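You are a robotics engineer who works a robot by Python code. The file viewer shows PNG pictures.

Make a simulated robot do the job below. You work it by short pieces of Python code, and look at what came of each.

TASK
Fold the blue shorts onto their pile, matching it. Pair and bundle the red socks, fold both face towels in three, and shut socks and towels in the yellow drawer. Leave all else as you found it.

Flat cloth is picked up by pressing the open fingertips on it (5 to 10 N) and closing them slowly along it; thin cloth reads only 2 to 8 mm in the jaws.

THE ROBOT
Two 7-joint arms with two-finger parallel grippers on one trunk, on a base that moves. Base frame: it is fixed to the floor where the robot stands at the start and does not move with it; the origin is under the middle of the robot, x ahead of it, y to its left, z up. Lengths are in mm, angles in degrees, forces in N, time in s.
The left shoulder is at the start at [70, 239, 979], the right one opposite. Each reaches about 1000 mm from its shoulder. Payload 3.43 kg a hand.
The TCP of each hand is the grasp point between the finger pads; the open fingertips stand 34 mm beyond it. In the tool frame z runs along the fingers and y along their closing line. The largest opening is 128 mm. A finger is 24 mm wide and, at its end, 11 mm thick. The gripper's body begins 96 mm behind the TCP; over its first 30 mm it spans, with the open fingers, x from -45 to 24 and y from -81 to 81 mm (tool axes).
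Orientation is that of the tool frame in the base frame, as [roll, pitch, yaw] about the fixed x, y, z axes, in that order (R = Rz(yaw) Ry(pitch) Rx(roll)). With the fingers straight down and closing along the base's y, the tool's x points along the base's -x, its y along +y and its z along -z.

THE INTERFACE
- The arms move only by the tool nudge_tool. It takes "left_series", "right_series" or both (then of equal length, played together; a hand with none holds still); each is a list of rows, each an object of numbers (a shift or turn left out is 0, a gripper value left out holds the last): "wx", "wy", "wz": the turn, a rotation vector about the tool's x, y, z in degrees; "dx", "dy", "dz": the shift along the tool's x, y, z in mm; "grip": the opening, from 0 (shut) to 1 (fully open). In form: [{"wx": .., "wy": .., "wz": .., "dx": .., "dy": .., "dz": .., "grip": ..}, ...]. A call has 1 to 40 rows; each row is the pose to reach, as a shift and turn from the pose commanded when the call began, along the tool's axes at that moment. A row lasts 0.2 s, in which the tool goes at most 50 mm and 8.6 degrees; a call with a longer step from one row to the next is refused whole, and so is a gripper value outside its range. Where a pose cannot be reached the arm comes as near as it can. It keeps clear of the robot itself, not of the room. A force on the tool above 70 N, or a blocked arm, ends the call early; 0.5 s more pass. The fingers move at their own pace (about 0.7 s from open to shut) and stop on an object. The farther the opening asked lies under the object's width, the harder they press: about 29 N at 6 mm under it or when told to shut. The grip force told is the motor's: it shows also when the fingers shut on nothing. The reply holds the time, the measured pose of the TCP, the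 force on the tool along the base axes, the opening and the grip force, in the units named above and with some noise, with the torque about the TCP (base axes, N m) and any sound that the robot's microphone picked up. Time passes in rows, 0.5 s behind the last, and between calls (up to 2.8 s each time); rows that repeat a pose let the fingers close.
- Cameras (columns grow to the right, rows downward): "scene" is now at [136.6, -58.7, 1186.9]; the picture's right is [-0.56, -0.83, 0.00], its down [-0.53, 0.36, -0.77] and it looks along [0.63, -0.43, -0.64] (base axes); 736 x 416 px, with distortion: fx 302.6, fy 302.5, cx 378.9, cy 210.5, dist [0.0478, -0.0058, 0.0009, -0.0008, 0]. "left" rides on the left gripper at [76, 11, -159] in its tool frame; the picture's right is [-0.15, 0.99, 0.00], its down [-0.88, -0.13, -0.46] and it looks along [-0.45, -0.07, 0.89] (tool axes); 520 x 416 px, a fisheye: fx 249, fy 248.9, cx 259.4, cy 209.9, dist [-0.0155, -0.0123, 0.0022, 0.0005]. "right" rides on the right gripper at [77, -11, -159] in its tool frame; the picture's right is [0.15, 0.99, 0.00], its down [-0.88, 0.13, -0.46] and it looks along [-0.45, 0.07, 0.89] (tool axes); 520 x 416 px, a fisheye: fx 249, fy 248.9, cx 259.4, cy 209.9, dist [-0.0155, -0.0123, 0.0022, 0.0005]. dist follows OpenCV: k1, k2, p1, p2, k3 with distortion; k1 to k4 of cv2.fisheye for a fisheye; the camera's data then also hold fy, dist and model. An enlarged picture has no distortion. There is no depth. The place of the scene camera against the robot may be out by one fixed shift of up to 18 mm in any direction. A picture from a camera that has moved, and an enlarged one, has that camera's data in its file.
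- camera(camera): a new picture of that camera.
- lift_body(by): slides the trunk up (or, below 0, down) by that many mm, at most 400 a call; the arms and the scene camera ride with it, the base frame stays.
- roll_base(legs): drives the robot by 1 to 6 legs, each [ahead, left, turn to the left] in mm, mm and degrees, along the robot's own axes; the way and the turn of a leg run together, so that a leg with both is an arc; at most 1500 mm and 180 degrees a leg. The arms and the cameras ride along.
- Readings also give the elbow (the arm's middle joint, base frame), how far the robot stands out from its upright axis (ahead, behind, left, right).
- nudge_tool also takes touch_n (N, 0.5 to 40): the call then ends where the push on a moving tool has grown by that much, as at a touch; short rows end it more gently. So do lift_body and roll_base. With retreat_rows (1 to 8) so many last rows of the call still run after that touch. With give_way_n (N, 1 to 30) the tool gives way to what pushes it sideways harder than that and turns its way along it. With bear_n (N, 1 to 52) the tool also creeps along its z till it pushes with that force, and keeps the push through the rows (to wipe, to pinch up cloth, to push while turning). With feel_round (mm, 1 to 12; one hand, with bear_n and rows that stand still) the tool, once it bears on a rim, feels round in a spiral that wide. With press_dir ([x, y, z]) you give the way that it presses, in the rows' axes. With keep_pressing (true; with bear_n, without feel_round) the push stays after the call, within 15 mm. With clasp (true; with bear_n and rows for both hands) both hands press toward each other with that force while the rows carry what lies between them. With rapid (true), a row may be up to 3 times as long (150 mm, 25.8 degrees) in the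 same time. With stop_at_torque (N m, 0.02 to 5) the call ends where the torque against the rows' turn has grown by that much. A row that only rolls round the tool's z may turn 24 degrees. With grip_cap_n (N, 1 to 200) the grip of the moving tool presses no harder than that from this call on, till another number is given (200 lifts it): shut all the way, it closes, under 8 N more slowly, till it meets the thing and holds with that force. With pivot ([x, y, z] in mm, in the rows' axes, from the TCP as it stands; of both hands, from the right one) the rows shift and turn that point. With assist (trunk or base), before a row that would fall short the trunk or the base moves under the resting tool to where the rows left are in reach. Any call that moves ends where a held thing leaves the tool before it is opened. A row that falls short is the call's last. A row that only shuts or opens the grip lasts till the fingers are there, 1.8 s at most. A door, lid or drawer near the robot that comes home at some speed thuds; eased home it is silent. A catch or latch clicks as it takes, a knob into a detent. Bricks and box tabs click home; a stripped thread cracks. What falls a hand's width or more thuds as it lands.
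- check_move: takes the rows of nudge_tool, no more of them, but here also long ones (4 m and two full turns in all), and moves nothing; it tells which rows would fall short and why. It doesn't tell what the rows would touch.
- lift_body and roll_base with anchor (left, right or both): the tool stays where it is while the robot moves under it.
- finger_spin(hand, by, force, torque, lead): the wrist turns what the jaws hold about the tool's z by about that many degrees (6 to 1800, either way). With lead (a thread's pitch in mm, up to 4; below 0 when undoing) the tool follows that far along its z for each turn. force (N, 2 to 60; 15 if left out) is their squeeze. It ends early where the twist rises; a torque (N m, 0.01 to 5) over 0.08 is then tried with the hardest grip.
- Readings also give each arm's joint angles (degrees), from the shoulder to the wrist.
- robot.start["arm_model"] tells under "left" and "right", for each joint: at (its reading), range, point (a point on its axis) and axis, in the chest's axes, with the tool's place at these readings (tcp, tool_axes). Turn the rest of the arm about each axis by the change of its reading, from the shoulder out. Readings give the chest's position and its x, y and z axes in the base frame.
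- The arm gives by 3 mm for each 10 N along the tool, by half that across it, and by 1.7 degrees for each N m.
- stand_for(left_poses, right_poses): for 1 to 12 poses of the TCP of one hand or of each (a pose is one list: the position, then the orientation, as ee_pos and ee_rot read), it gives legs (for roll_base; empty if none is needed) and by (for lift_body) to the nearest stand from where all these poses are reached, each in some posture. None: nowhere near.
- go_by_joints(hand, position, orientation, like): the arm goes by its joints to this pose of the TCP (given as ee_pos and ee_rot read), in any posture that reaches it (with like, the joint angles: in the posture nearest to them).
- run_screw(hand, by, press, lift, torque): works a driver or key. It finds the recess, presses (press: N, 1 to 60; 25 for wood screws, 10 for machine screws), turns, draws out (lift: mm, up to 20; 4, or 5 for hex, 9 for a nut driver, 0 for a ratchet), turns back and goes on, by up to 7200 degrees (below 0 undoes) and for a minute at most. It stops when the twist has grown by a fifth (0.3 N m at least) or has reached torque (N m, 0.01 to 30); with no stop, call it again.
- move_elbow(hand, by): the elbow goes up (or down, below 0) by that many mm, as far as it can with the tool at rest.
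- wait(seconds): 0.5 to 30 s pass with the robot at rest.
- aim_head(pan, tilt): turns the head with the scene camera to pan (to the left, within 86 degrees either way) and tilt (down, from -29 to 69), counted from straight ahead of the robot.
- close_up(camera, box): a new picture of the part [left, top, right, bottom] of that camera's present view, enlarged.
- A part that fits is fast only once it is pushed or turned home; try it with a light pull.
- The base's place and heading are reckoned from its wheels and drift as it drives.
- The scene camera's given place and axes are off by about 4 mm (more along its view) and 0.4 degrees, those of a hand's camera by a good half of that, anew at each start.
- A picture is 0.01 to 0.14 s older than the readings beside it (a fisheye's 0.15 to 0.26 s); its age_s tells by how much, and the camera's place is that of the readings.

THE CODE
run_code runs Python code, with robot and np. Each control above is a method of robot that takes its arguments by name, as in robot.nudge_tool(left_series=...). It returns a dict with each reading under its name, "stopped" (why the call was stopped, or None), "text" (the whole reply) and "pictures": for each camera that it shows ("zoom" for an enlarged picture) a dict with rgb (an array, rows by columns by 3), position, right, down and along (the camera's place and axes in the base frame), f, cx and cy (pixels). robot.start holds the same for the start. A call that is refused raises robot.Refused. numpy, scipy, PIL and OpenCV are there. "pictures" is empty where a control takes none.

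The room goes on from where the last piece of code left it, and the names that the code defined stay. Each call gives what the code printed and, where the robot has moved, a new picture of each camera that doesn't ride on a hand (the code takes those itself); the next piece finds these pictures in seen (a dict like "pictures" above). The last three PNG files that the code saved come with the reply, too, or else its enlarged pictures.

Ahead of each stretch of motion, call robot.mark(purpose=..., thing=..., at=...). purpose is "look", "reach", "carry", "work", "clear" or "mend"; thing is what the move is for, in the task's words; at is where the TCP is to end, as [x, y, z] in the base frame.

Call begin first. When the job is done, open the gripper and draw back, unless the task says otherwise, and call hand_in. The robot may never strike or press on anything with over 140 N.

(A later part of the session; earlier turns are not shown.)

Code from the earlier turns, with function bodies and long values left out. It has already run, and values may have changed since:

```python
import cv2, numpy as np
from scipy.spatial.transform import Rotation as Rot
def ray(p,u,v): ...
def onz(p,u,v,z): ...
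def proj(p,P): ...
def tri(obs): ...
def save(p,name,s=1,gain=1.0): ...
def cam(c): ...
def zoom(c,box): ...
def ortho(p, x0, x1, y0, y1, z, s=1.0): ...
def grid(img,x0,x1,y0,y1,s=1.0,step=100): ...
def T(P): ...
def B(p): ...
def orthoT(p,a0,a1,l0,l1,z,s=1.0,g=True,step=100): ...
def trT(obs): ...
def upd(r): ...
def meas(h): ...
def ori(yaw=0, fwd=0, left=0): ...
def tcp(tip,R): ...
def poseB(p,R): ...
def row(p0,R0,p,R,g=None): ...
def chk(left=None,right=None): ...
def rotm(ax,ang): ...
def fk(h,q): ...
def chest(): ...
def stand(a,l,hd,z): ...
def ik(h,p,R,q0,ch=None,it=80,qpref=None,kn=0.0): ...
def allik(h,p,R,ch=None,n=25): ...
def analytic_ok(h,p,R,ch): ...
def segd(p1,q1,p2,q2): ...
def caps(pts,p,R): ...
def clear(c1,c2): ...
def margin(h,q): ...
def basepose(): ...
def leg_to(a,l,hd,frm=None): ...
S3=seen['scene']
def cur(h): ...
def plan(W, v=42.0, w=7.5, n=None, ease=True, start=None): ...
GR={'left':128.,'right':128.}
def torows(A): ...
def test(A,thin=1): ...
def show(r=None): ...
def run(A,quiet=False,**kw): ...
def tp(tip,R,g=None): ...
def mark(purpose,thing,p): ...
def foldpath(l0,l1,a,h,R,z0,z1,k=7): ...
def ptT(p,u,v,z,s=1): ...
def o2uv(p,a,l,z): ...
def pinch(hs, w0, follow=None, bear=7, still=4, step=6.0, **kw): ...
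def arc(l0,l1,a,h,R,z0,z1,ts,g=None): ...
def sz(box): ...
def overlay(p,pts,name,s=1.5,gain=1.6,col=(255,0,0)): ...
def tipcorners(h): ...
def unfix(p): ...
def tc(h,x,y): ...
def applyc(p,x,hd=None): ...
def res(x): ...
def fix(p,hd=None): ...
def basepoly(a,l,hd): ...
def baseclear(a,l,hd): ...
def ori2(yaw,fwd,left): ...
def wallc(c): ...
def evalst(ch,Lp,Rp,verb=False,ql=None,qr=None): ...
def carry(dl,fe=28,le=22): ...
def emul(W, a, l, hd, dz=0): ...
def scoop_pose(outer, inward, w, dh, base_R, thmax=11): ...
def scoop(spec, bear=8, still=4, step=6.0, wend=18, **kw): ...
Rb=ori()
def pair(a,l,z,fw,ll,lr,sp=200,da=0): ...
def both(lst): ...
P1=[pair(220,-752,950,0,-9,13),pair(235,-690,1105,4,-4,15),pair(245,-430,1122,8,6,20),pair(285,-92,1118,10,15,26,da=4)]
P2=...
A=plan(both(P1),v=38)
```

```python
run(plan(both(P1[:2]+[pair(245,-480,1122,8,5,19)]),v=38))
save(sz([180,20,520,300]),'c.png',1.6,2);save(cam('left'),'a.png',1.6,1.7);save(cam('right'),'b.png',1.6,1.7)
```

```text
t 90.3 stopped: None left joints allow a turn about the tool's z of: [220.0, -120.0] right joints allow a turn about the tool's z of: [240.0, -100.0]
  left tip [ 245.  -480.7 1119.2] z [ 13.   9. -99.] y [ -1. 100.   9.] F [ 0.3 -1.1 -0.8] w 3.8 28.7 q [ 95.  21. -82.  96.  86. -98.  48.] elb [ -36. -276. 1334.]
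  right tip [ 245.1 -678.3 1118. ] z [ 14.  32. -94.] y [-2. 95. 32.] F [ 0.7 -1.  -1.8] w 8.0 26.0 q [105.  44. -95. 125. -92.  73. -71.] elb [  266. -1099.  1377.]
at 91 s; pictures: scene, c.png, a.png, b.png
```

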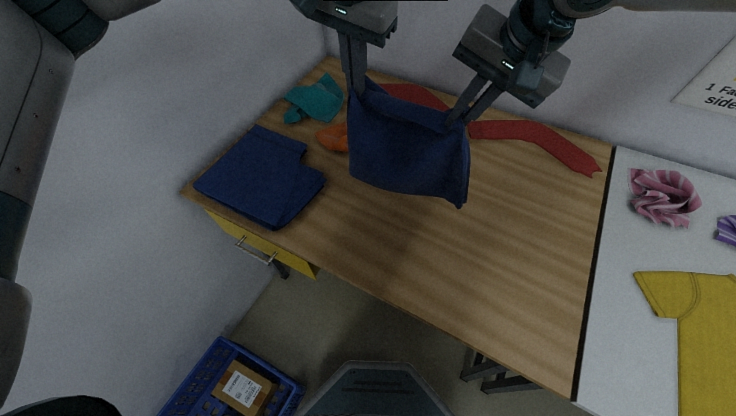

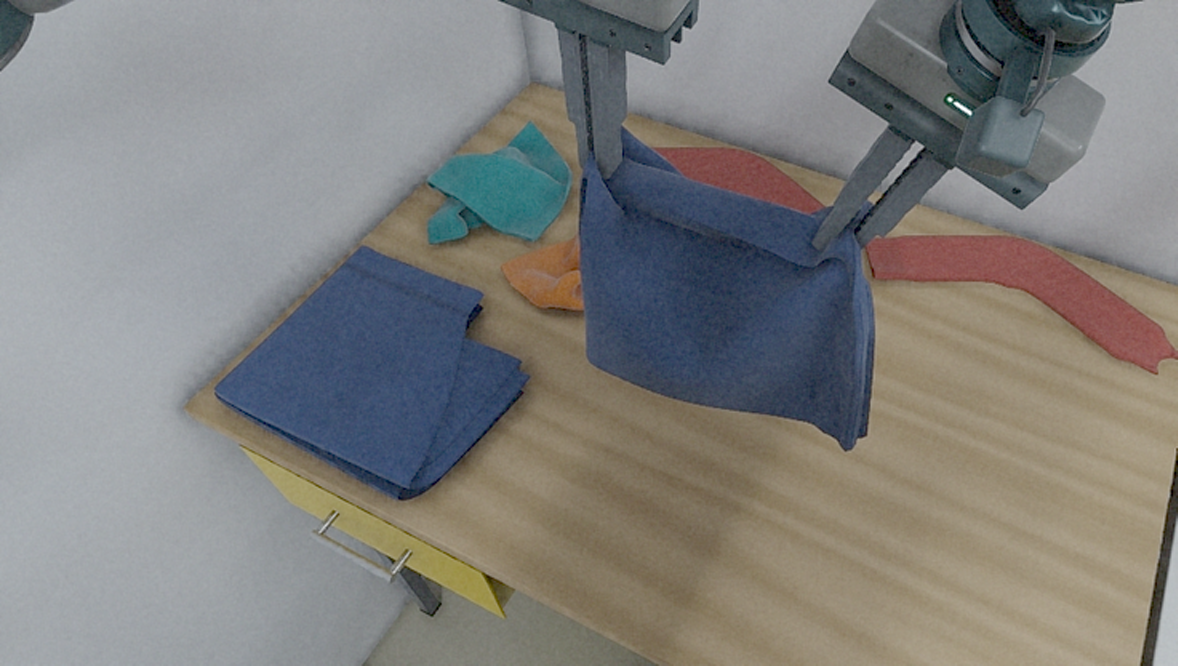

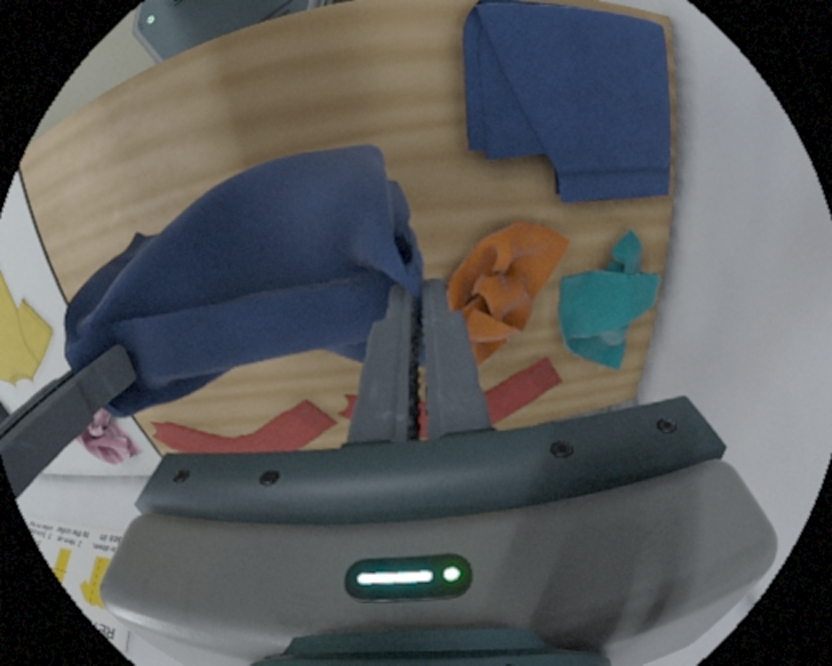

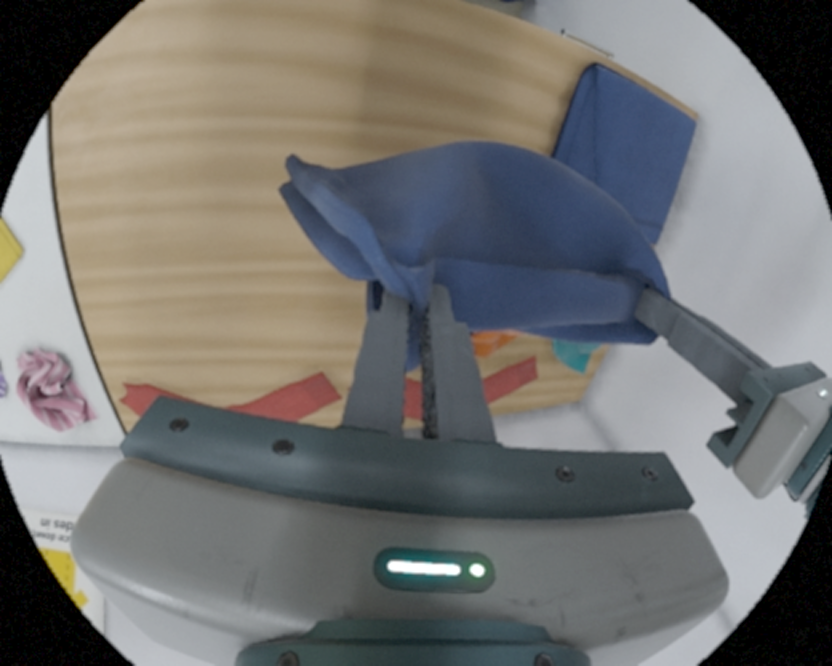

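```python
Zh=sz([180,20,520,300]);Lh=cam('left');Rh=cam('right')
k=1/1.6
print('hem R',trT([(Zh,848*k,450*k),(Rh,292*k,157*k)]),trT([(Zh,866*k,437*k),(Rh,281*k,190*k)]))
print('hem L',trT([(Zh,588*k,360*k),(Lh,380*k,150*k)]))
for n,a,b in [('near-left',(216,392),(666,22)),('far-left',(362,247),(668,194)),('far-right',(482,293),(562,200)),('near-right',(405,485),(477,4)),('hem',(521,360),(486,158))]:
    print(n,trT([(Zh,a[0]*k,a[1]*k),(Lh,b[0]*k,b[1]*k)]))
save(zoom('left',[120,130,300,274]),'a.png',1.3,2);save(zoom('right',[190,140,430,260]),'b.png',1.6,2)
```

```text
hem R (array([ 210.4, -738.8,  938. ]), [1.2, 1.2]) (array([ 246. , -747.1,  918.5]), [2.0, 2.0])
hem L (array([ 187.7, -483.7,  943.8]), [0.4, 0.4])
near-left (array([ 26.4, -78.7, 838.5]), [4.6, 4.6])
far-left (array([291.2, -69.1, 833.3]), [1.6, 1.6])
far-right (array([ 289.1, -262.8,  842.4]), [0.5, 0.5])
near-right (array([  31.8, -346.6,  832.5]), [0.7, 0.7])
hem (array([ 228. , -359. ,  833.3]), [0.4, 0.4])
at 93 s; pictures: a.png, b.png
```

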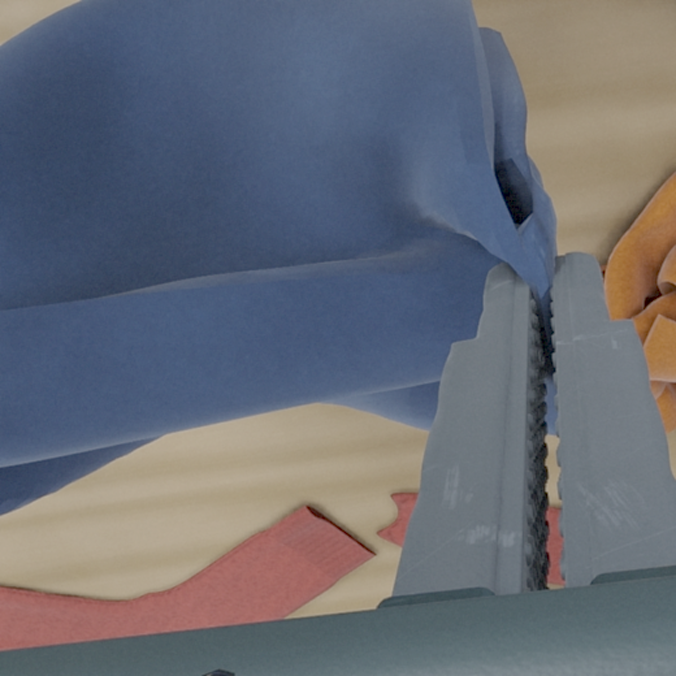

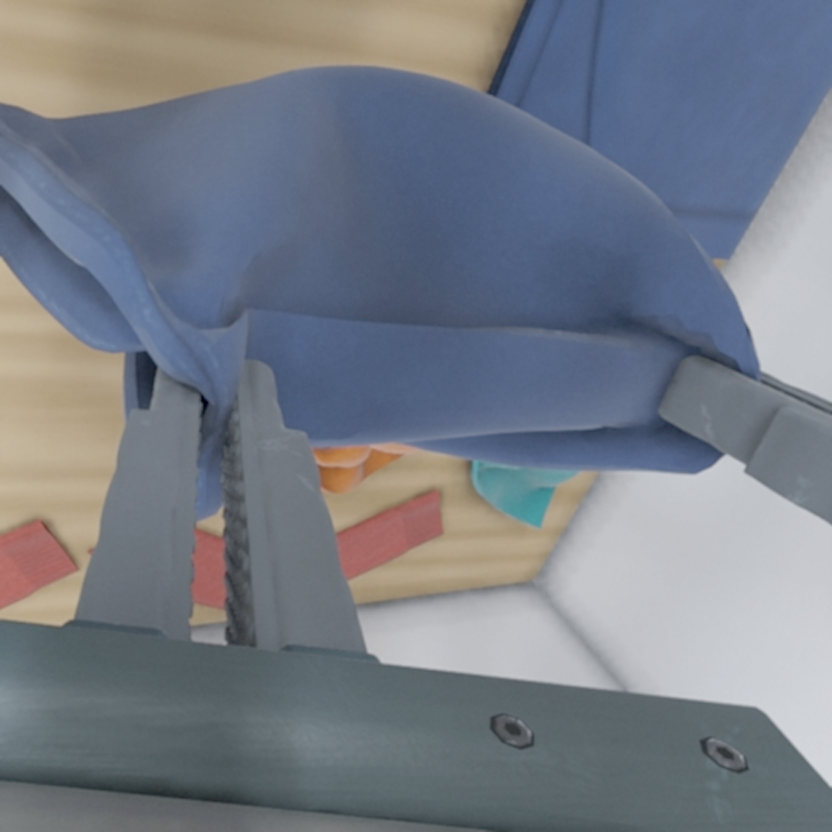

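```python
P=[pair(290,-250,1132,10,11,23,da=2),pair(335,-108,1122,12,14,26,da=4),pair(318,-98,1075,14,14,26,da=4),pair(280,-98,1025,17,14,26,da=4),pair(200,-98,1000,21,14,27,da=4),pair(125,-98,962,25,14,28,da=4)]
P3=[pair(72,-98,908,28,14,29,da=4),pair(46,-98,860,29,14,30,da=4)]
print(test(plan(both(P+P3),v=30)))
print(evalst(chest(),both(P+P3)['left'],both(P+P3)['right']))
A=plan(both(P),v=30); t=test(A)
if t.startswith('every'):
    run(A)
    save(sz([120,40,420,280]),'c.png',1.6,2);save(cam('left'),'a.png',1.6,1.7);save(cam('right'),'b.png',1.6,1.7)
```

```text
every row is in reach
(np.float64(6.209414249181724e-13), np.float64(46.136154018395786), np.float64(5.295412953872059), np.float64(25.96153103897319))
t 99.3 stopped: None left joints allow a turn about the tool's z of: [190.0, -160.0] right joints allow a turn about the tool's z of: [250.0, -110.0]
  left tip [123.5 -98.6 961.5] z [ 42.  24. -88.] y [-6. 97. 24.] F [ 0.8 -1.6 -0.1] w 3.8 28.8 q [ 78.  64. -87. 101.  62. -62.  18.] elb [-326. -138. 1248.]
  right tip [ 130.6 -296.9  956.1] z [ 41.  45. -79.] y [-10.  89.  45.] F [ 0.8  0.3 -0.8] w 7.8 25.3 q [  90.  -13. -110.   87. -129.   67.  -40.] elb [ 173. -702. 1285.]
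at 99 s; pictures: scene, c.png, a.png, b.png
```

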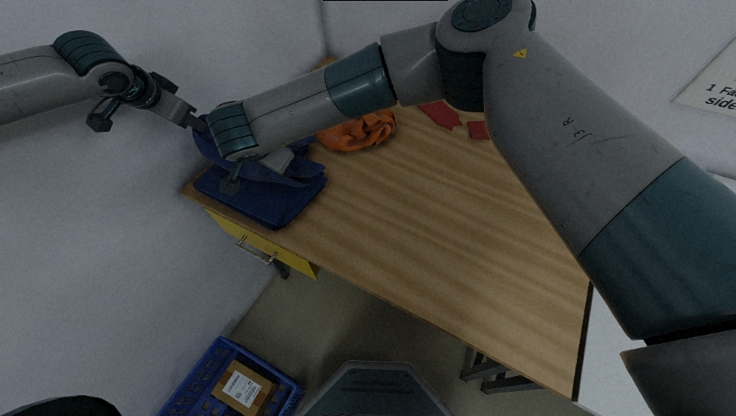

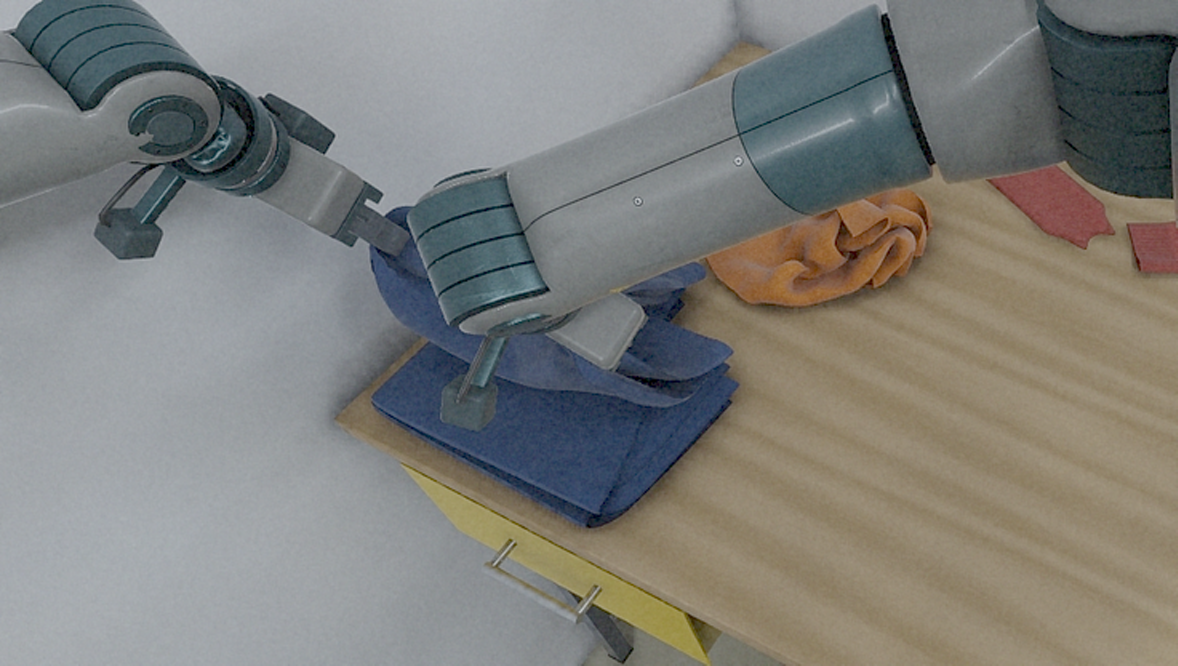

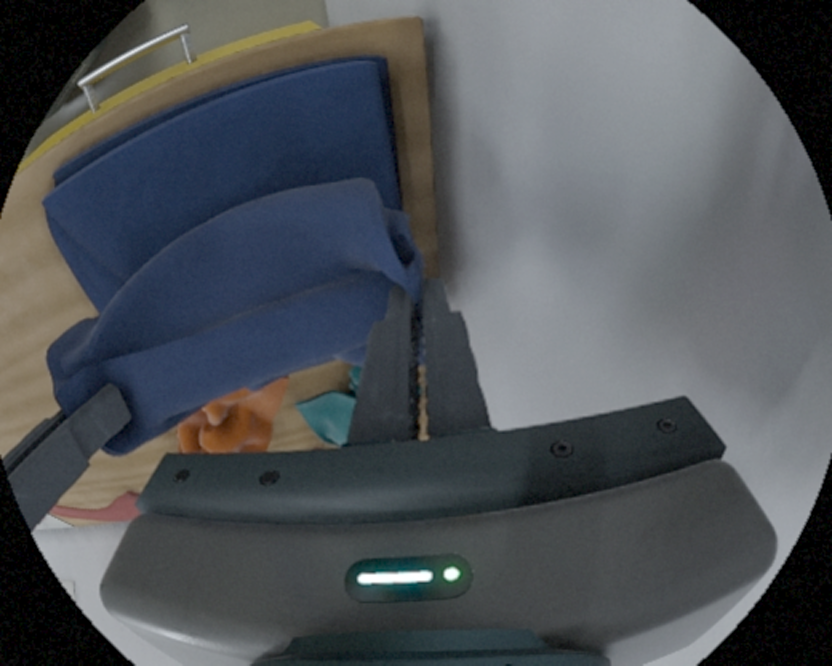

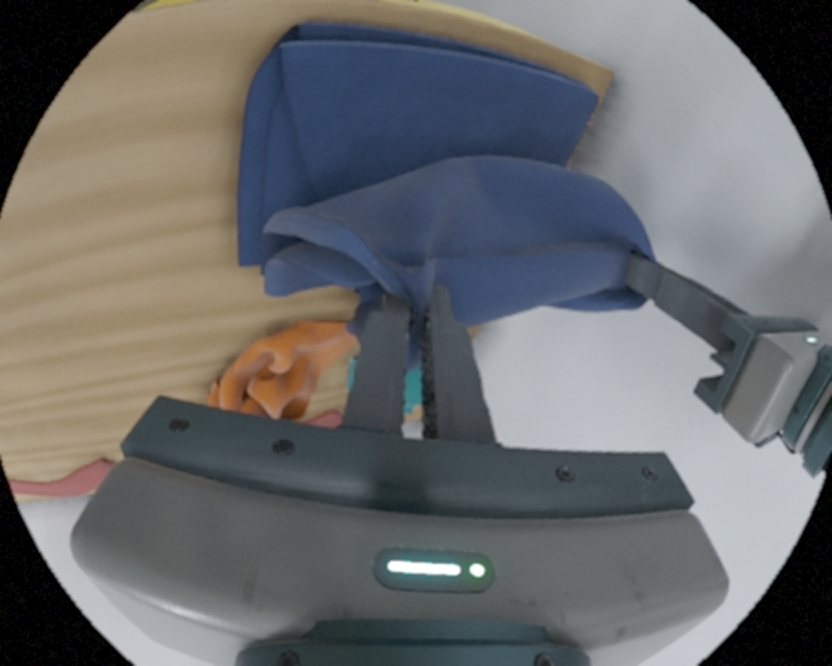

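```python
A=plan(both([pair(72,-98,908,28,14,29,da=4),pair(46,-98,862,29,14,30,da=4)]),v=26); t=test(A); print(t)
if t.startswith('every'):
    run(A)
    La=cam('left');Ra=cam('right')
    save(sz([140,80,380,280]),'c.png',1.6,2);save(La,'a.png',1.8,1.9);save(Ra,'b.png',1.8,1.9)
```

```text
every row is in reach
t 101.5 stopped: None left joints allow a turn about the tool's z of: [220.0, -160.0] right joints allow a turn about the tool's z of: [220.0, -150.0]
  left tip [ 44.2 -98.9 862. ] z [ 48.  24. -85.] y [-6. 97. 24.] F [ 1.4 -2.4  1.6] w 3.8 29.2 q [ 66.  72. -92. 106.  48. -45.  26.] elb [-397. -142. 1226.]
  right tip [  50.2 -298.3  862.1] z [ 46.  48. -75.] y [-13.  87.  47.] F [ 1.3  0.7 -0.4] w 7.8 25.6 q [  80.  -21. -118.   85. -142.   72.  -27.] elb [ 120. -664. 1213.]
at 102 s; pictures: scene, c.png, a.png, b.png
```

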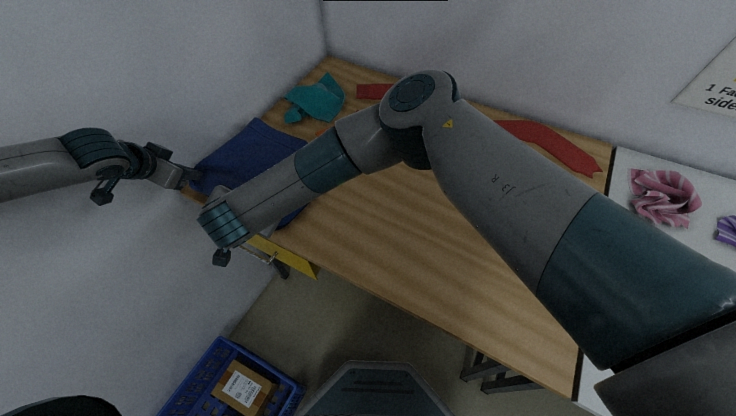

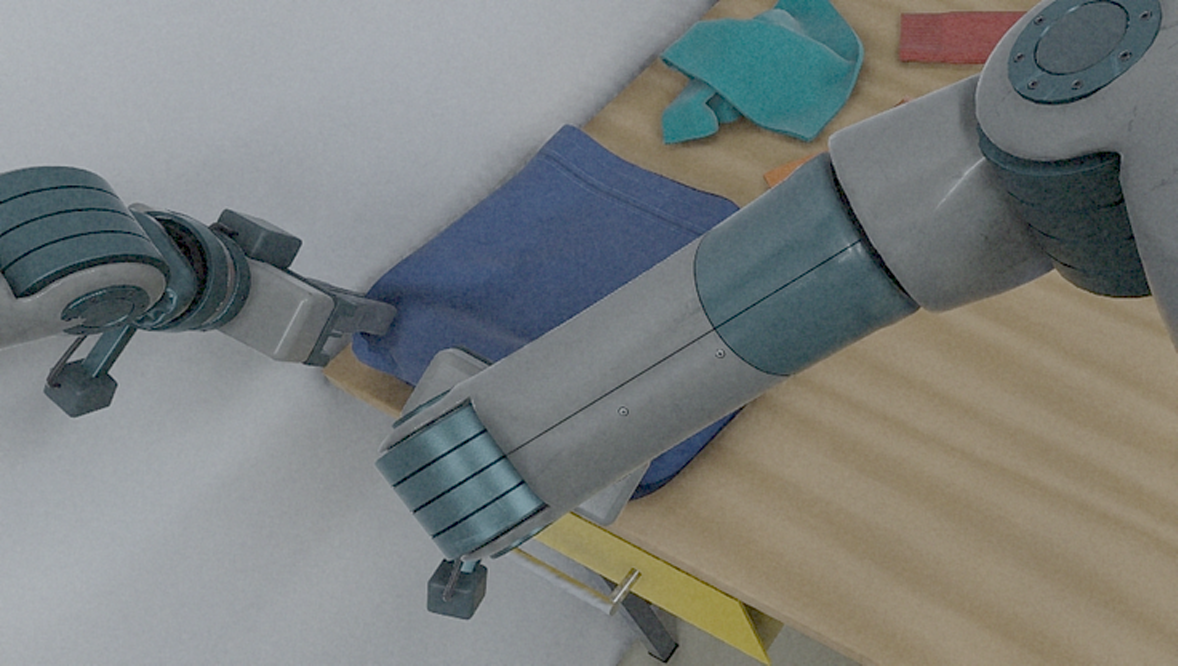

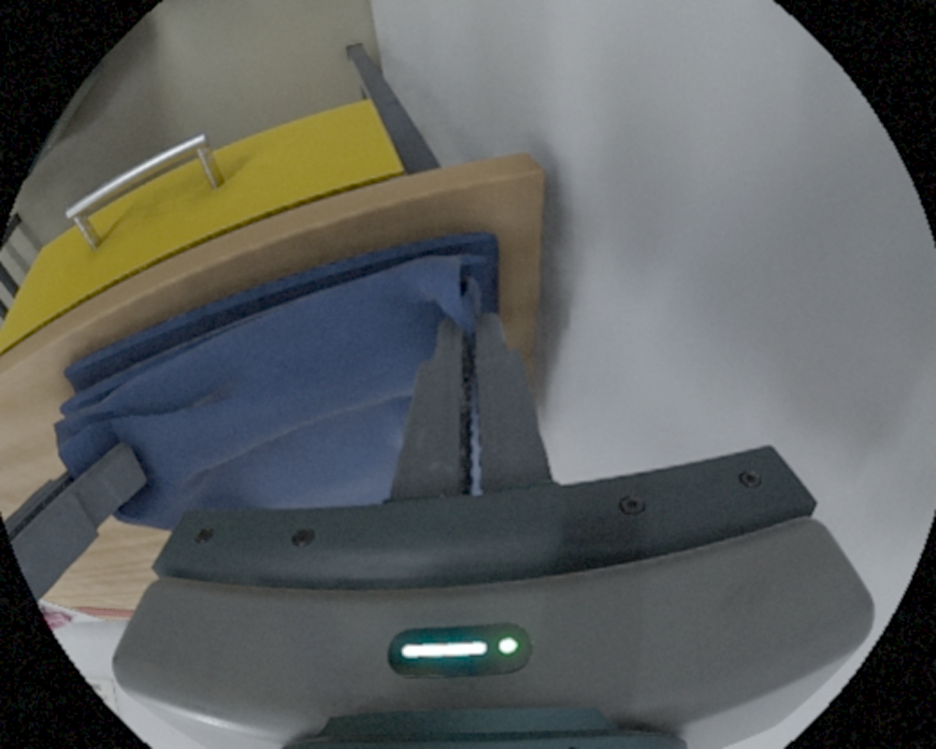

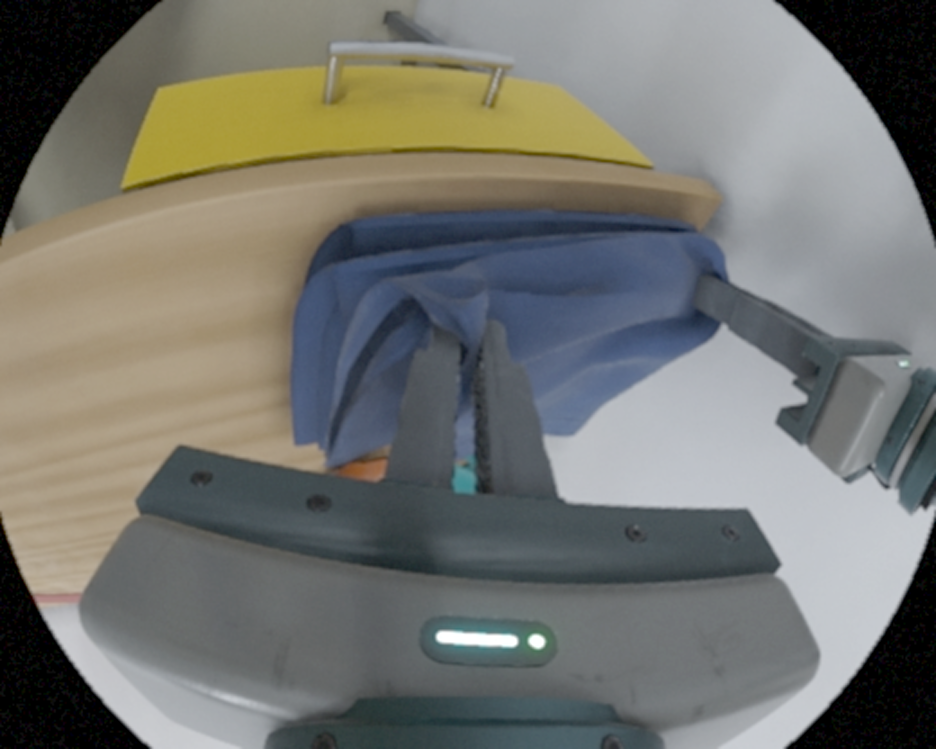

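```python
mark('clear','blue shorts',[-20,-200,1020])
pl,Rl=cur('left');pr,Rr=cur('right')
A0={'left':[(pl,Rl,g) for g in (14,26,36)],'right':[(pr,Rr,g) for g in (20,32,44)]}
GRs=dict(GR);GR.update(left=36,right=44)
W={'left':[(pl-Rl[:,2]*45+[0,0,8],Rl,36),tp([10,-170,1000],ori(10,18,10),50),tp([60,-260,1090],ori(20,10,5),60)],
   'right':[(pr-Rr[:,2]*45+[0,0,8],Rr,44),tp([90,-480,990],ori(5,18,25),50),tp([200,-780,1080],ori(10,10,10),60)]}
A1=plan(W);GR.update(GRs)
A={h:A0[h]+A1[h] for h in A0}; t=test(A); print(len(A['left']),t)
if t.startswith('every'):
    run(A)
    z=sz([150,80,370,260]); save(z,'a.png',1.6,2); save(orthoT(z,-50,350,-450,20,850,2,step=50),'b.png'); Lb=cam('left'); save(Lb,'c.png',2,1.9)
```

```text
19 every row is in reach
t 107.4 stopped: None left joints allow a turn about the tool's z of: [220.0, -120.0] right joints allow a turn about the tool's z of: [240.0, -90.0]
  left tip [  59.3 -261.3 1088.7] z [ 17.   9. -98.] y [-35.  94.   3.] F [-0.1 -0.1  0.4] w 58.8 0.0 q [ 90.  60. -80. 118.  85. -93.  52.] elb [-289. -140. 1301.]
  right tip [ 199.4 -780.7 1081. ] z [ 17.  17. -97.] y [-19.  97.  14.] F [ 0.3  0.  -0.7] w 58.8 0.1 q [ 116.   49. -111.  140.  -94.   72.  -74.] elb [  241. -1147.  1416.]
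at 107 s; pictures: scene, a.png, b.png, c.png
```

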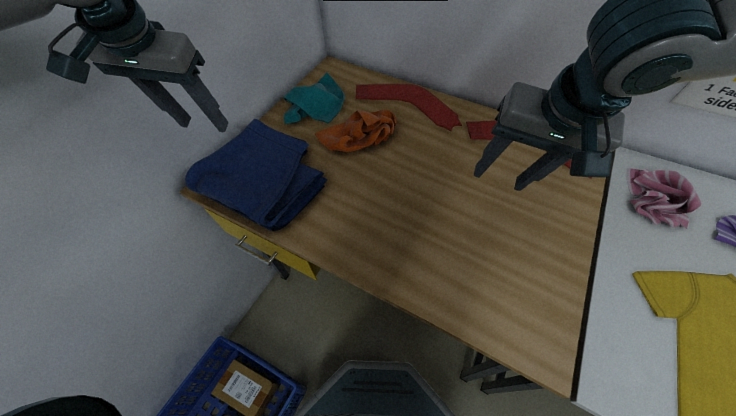

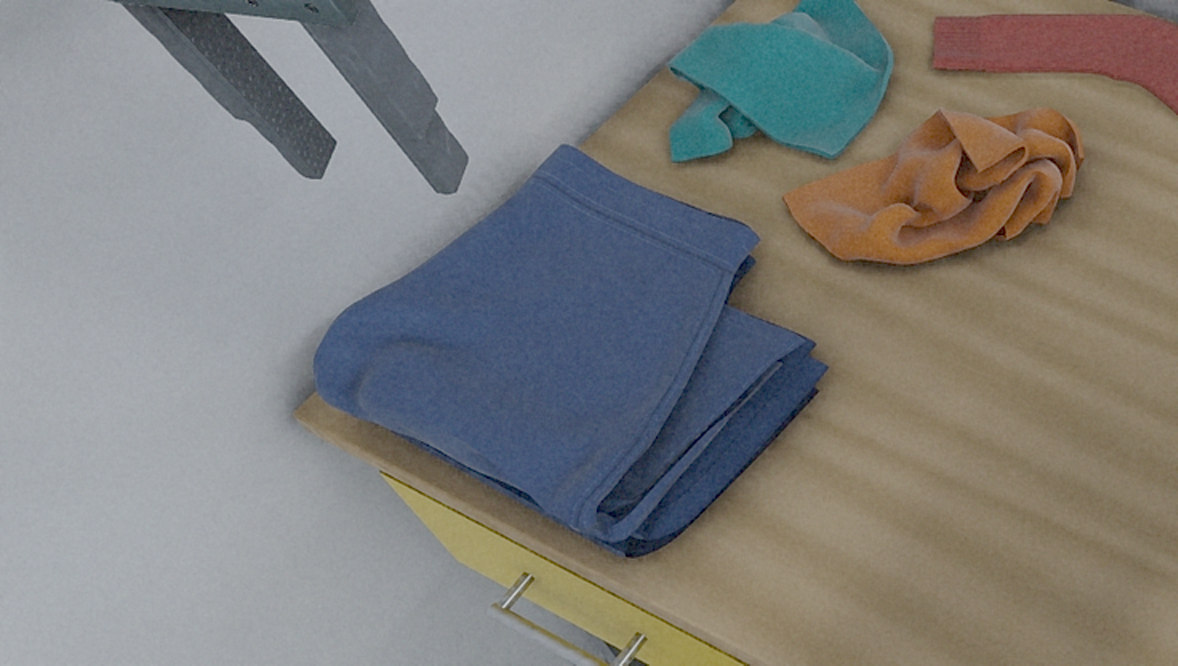

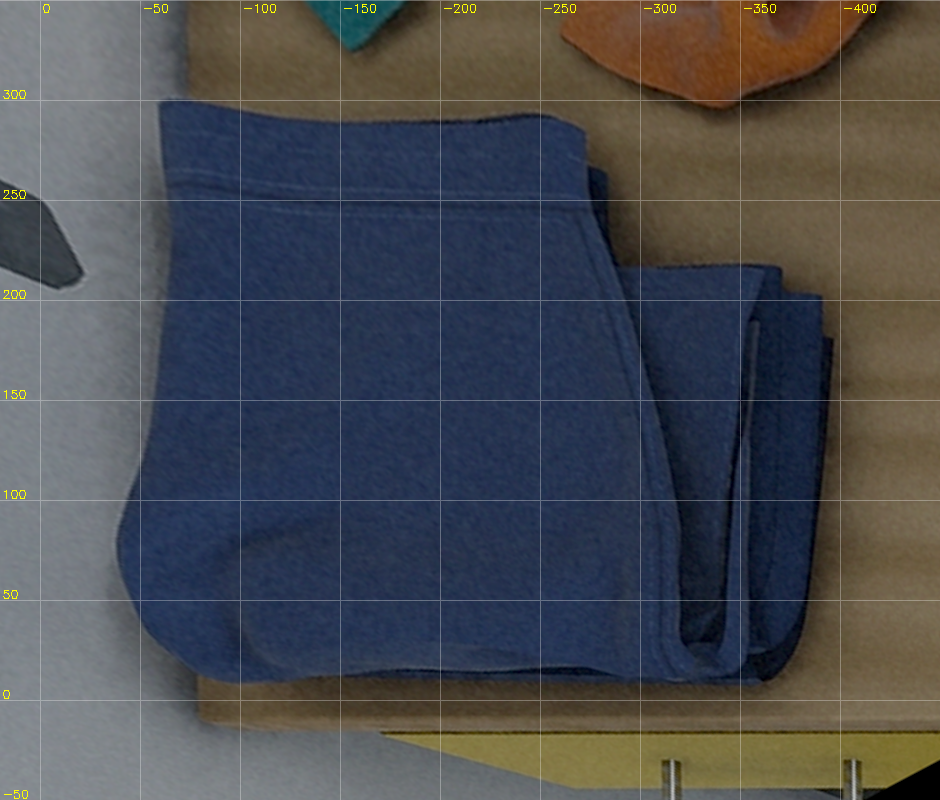

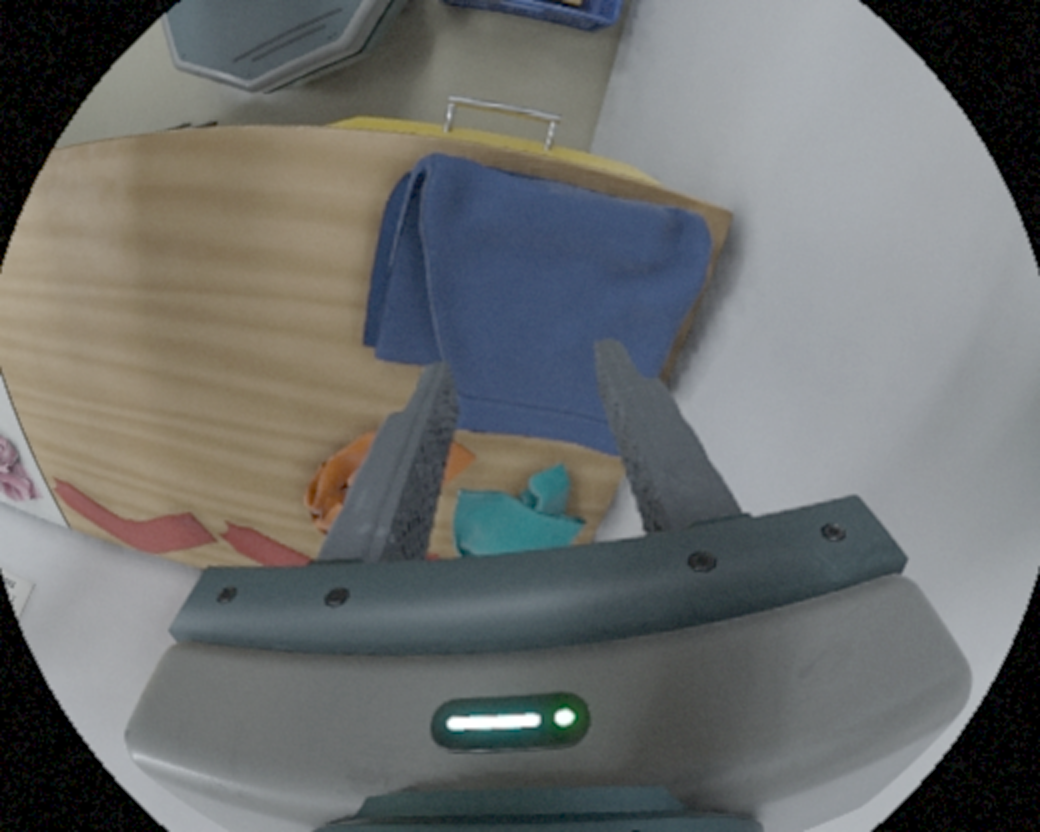

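```python
save(orthoT(Lb,-50,350,-450,20,850,2,step=50),'a.png')
save(zoom('left',[270,80,390,176]),'b.png',1.3,2.2)
save(sz([170,130,270,220]),'c.png',1.6,2.3)
print('cams',T(z['position']),T(Lb['position']))
k=1/1.8
print('handle L post base',trT([(La,216*k,186*k),(Ra,488*k,105*k)]),'R post base',trT([(La,96*k,246*k),(Ra,328*k,102*k)]))
print('bar ends',trT([(La,205*k,139*k),(Ra,513*k,64*k)]),trT([(La,68*k,213*k),(Ra,330*k,49*k)]))
print('front corners',trT([(La,403*k,174*k),(Ra,652*k,166*k)]),trT([(La,370*k,100*k),(Ra,560*k,87*k)]),trT([(La,44*k,248*k),(Ra,157*k,88*k)]))
print('table corner',trT([(La,543*k,170*k),(Ra,720*k,198*k)]))
```

```text
cams [-184.7 -758.2 1483.4] [ -48.7 -294.6 1264. ]
handle L post base (array([   3.4, -222.9,  703.7]), [0.3, 0.3]) R post base (array([   3.5, -333.9,  703.8]), [0.7, 0.7])
bar ends (array([ -33. , -216.4,  706. ]), [1.1, 1.1]) (array([ -34. , -337.6,  706.7]), [1.3, 1.3])
front corners (array([   7.8, -102.1,  763.2]), [0.6, 0.6]) (array([   4.8, -102. ,  624.7]), [0.7, 0.7]) (array([   6.5, -452.1,  619.7]), [0.2, 0.2])
table corner (array([  9.2, -28.5, 790.8]), [0.6, 0.6])
at 107 s; pictures: a.png, b.png, c.png
```

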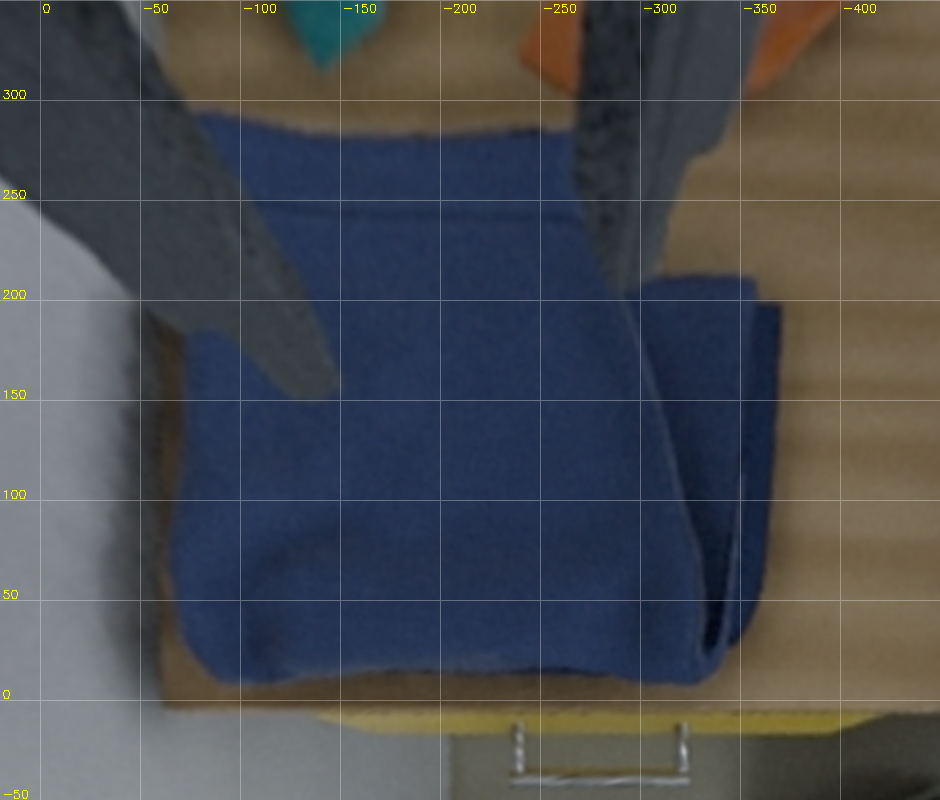

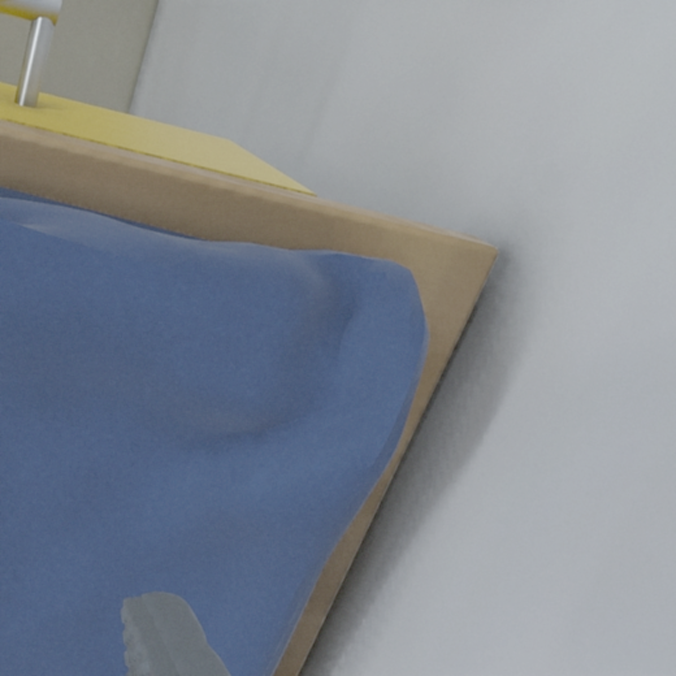

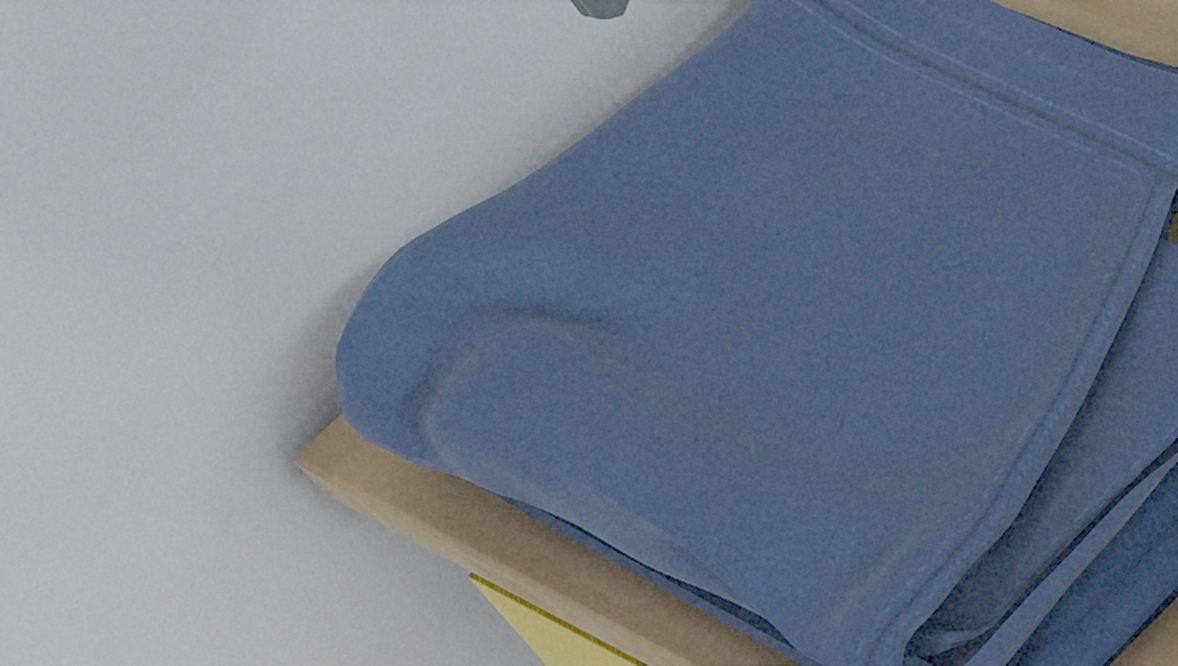

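```python
Rp=ori(25,10,14)
mark('work','blue shorts',[58,-98,890])
A=plan({'left':[tp([56,-125,960],Rp,16),tp([57,-99,905],Rp,16),tp([58,-98,875],Rp,16)]},v=36)
A['left']+=[tp([58,-98,z],Rp,None) for z in (866,860,856,854,854)]
print(test(A)); run(A)
```

```text
every row is in reach
t 110.6 stopped: None left joints allow a turn about the tool's z of: [220.0, -140.0]
  left tip [ 56.4 -98.4 853.7] z [ 17.  25. -95.] y [-44.  89.  15.] F [0.9 0.1 2.2] w 17.8 0.0 q [ 70.  62. -90.  96.  62. -67.  41.] elb [-314. -144. 1215.]
  right tip [ 199.3 -779.7 1080.7] z [ 17.  17. -97.] y [-19.  97.  14.] F [ 0.2 -0.6  0.1] w 58.8 0.1 q [ 116.   49. -111.  139.  -94.   72.  -74.] elb [  241. -1147.  1415.]
at 111 s; pictures: scene
```

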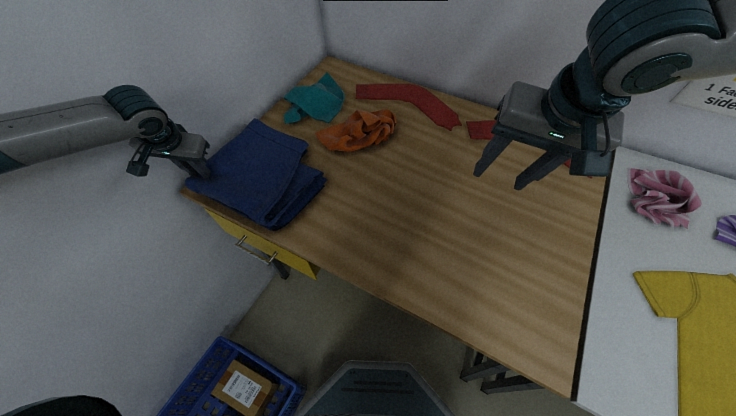

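```python
mark('clear','blue shorts',[200,-420,1080])
A=plan({'left':[tp([56,-104,905],Rp,18),tp([90,-200,990],ori(20,12,8),30),tp([220,-420,1060],ori(10,18,0),44)]}); print(test(A)); run(A)
z=sz([150,80,370,260]); save(z,'a.png',1.4,2)
save(orthoT(fix(S3,15.6),500,820,-1100,-150,804,1.25,step=50),'b.png')
save(orthoT(sz([340,60,620,200]),500,820,-1100,-150,804,1.25,step=50),'c.png')
```

```text
every row is in reach
t 113.6 stopped: None left joints allow a turn about the tool's z of: [230.0, -120.0]
  left tip [ 220.  -420.7 1058.1] z [ 30.   0. -95.] y [-17.  98.  -5.] F [0.1 0.5 0.4] w 42.6 0.1 q [ 87.  35. -82. 108.  77. -85.  57.] elb [-120. -203. 1277.]
  right tip [ 199.8 -780.6 1080.6] z [ 17.  17. -97.] y [-19.  97.  14.] F [-0.3 -0.9  0.1] w 58.8 0.0 q [ 116.   49. -111.  140.  -93.   72.  -74.] elb [  240. -1147.  1415.]
at 114 s; pictures: scene, a.png, b.png, c.png
```

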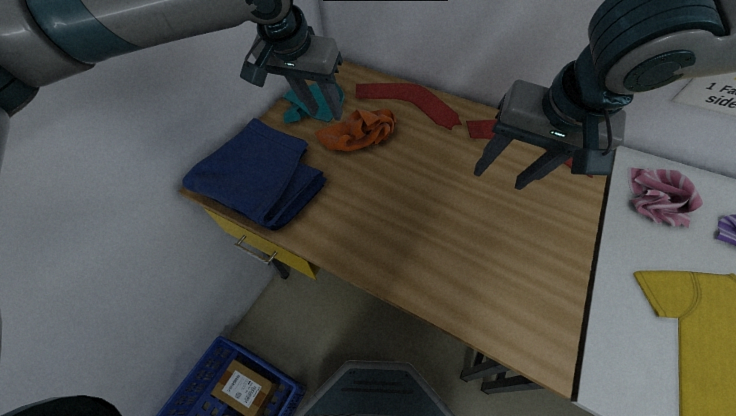

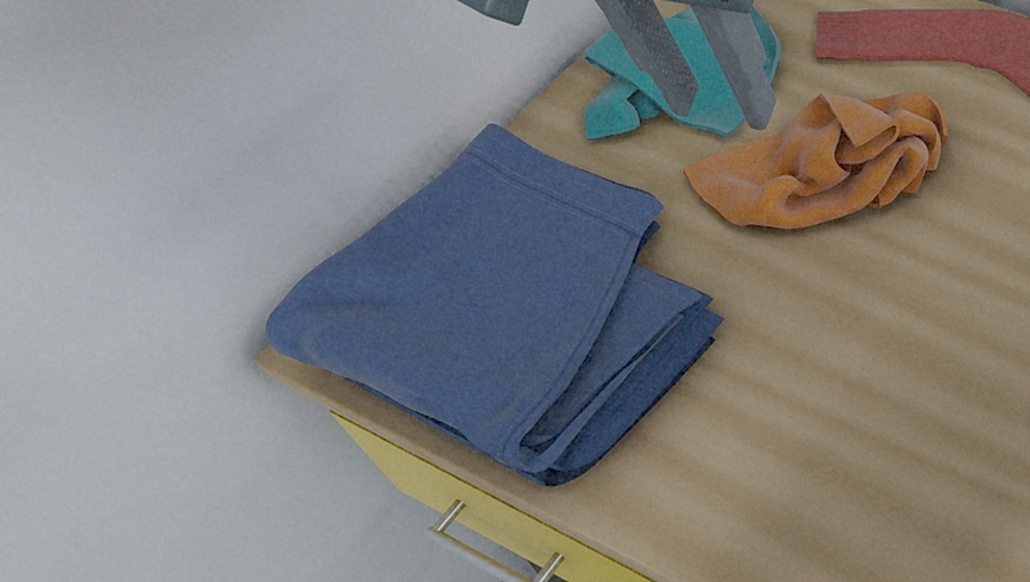

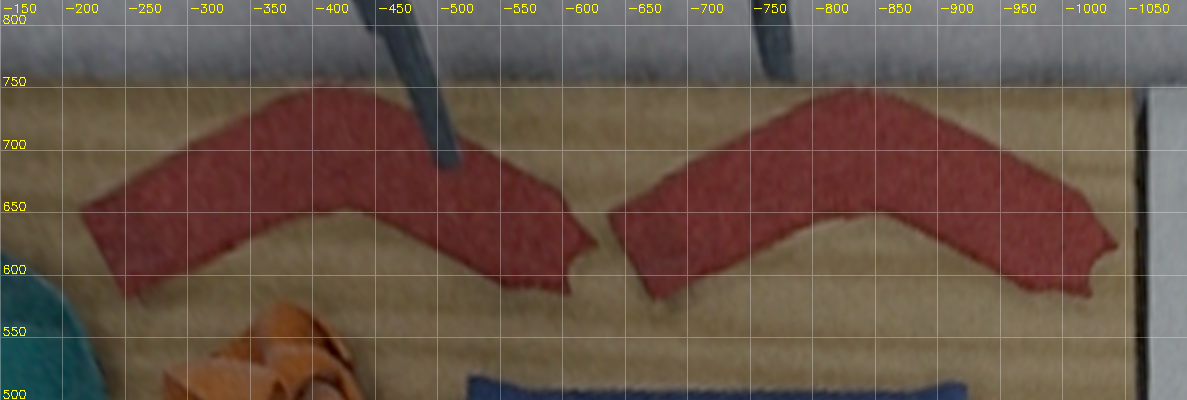

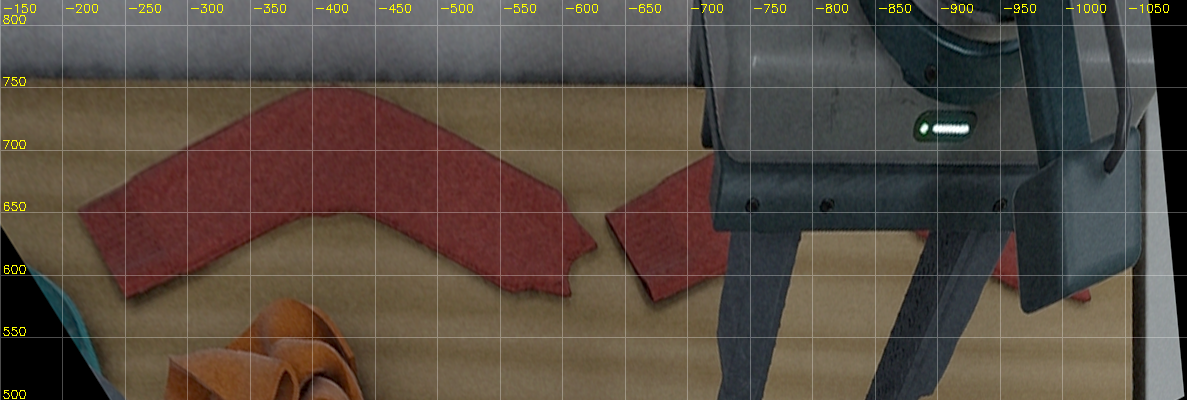

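```python
def ori3(yaw,fw): return Rot.from_euler('z',yaw,degrees=True).as_matrix()@ori(0,fw,0)
show()
def sockseq(fb=25,fa=30):
    Lp=[tp([631,-684,808],ori3(20,fb)),tp([340,-640,808],ori3(20,fb)),tp([632,-262,808],ori3(27,fa)),tp([560,-330,1000],ori3(27,fa)),tp([440,-640,950],ori3(27,fa)),tp([340,-640,815],ori3(27,fa))]
    Rp=[tp([627,-990,808],ori3(-20,fb)),tp([336,-946,808],ori3(-20,fb)),tp([628,-570,808],ori3(-10,fa)),tp([556,-636,1000],ori3(-10,fa)),tp([436,-946,950],ori3(-10,fa)),tp([336,-946,815],ori3(-10,fa))]
    return Lp,Rp
res_=[]
for a in (-200,-170,-140):
  for l in (-745,-770):
    for hd in (10,20,30):
      if min(baseclear(a,l,hd))<18: continue
      for z in (1180,1290):
        res_.append((evalst(stand(a,l,hd,z),*sockseq()),a,l,hd,z,baseclear(a,l,hd)))
res_.sort(key=lambda x:(round(x[0][0]),-x[0][2]))
for x in res_[:12]: print(np.array(x[0]),x[1:])
x=res_[0]; evalst(stand(*x[1:5]),*sockseq(),True)
```

```text
t 113.6 stopped: None left joints allow a turn about the tool's z of: [230.0, -120.0]
  left tip [ 220.  -420.7 1058.1] z [ 30.   0. -95.] y [-17.  98.  -5.] F [0.1 0.5 0.4] w 42.6 0.1 q [ 87.  35. -82. 108.  77. -85.  57.] elb [-120. -203. 1277.]
  right tip [ 199.8 -780.6 1080.6] z [ 17.  17. -97.] y [-19.  97.  14.] F [-0.3 -0.9  0.1] w 58.8 0.0 q [ 116.   49. -111.  140.  -93.   72.  -74.] elb [  240. -1147.  1415.]
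[  7.3  79.8   2.  177. ] (-170, -770, 10, 1290, (41, 29))
[ 11.5  79.8   2.  192.2] (-200, -770, 10, 1180, (35, 53))
[ 25.3  79.8   2.  141.5] (-140, -745, 10, 1290, (22, 18))
[ 34.7  79.8   2.  167.8] (-170, -770, 10, 1180, (41, 29))
[ 99.5  79.8   2.  131.5] (-140, -745, 10, 1180, (22, 18))
[121.   79.8   2.  182.6] (-170, -745, 20, 1180, (20, 26))
[155.4  79.8   2.9 193.7] (-200, -770, 20, 1290, (32, 43))
[240.2  79.8   2.  193.7] (-140, -745, 30, 1290, (27, 23))
[259.1  79.8   2.  193.7] (-140, -745, 30, 1180, (27, 23))
[1527.4   77.5    2.   193.7] (-200, -770, 10, 1290, (35, 53))
[1930.7   71.4    2.   193.7] (-170, -745, 20, 1290, (20, 26))
[2174.4   79.8    2.   150. ] (-200, -770, 30, 1180, (19, 31))
[ 56. -12. -50.  42.  15. -75.  53.] 0 [  71.   40.  -97.   80. -128.   64.  -96.] 0 81 439 [ 224. -568. 1078.] [  306. -1181.  1177.]
[  30.   13.  -59.  115.   10. -109.   71.] 0 [  56.   48.  -95.  131. -150.   94.  -63.] 0 81 331 [  64. -413.  931.] [  241. -1239.  1114.]
[ 53.  19. -35.  46.  23. -64.  30.] 0 [  72.  -14. -105.   30. -121.   61. -100.] 0 82 194 [ 175. -344. 1066.] [ 292. -791. 1158.]
[ 60.  32. -47.  87.  37. -94.  51.] 0 [  95.    6. -107.   83. -113.   79.  -78.] 0 80 177 [ 150. -259. 1121.] [ 361. -934. 1320.]
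[  58.   12.  -69.  107.   31. -113.   89.] 7 [  73.   52.  -89.  131. -136.   92.  -81.] 0 80 318 [ 207. -400. 1078.] [  264. -1258.  1207.]
[  27.   10.  -59.  115.   -0. -112.   74.] 0 [  49.   50.  -91.  134. -160.   94.  -74.] 0 80 354 [  55. -436.  920.] [  213. -1257.  1095.]
at 114 s; pictures: none, as the robot has not moved
```

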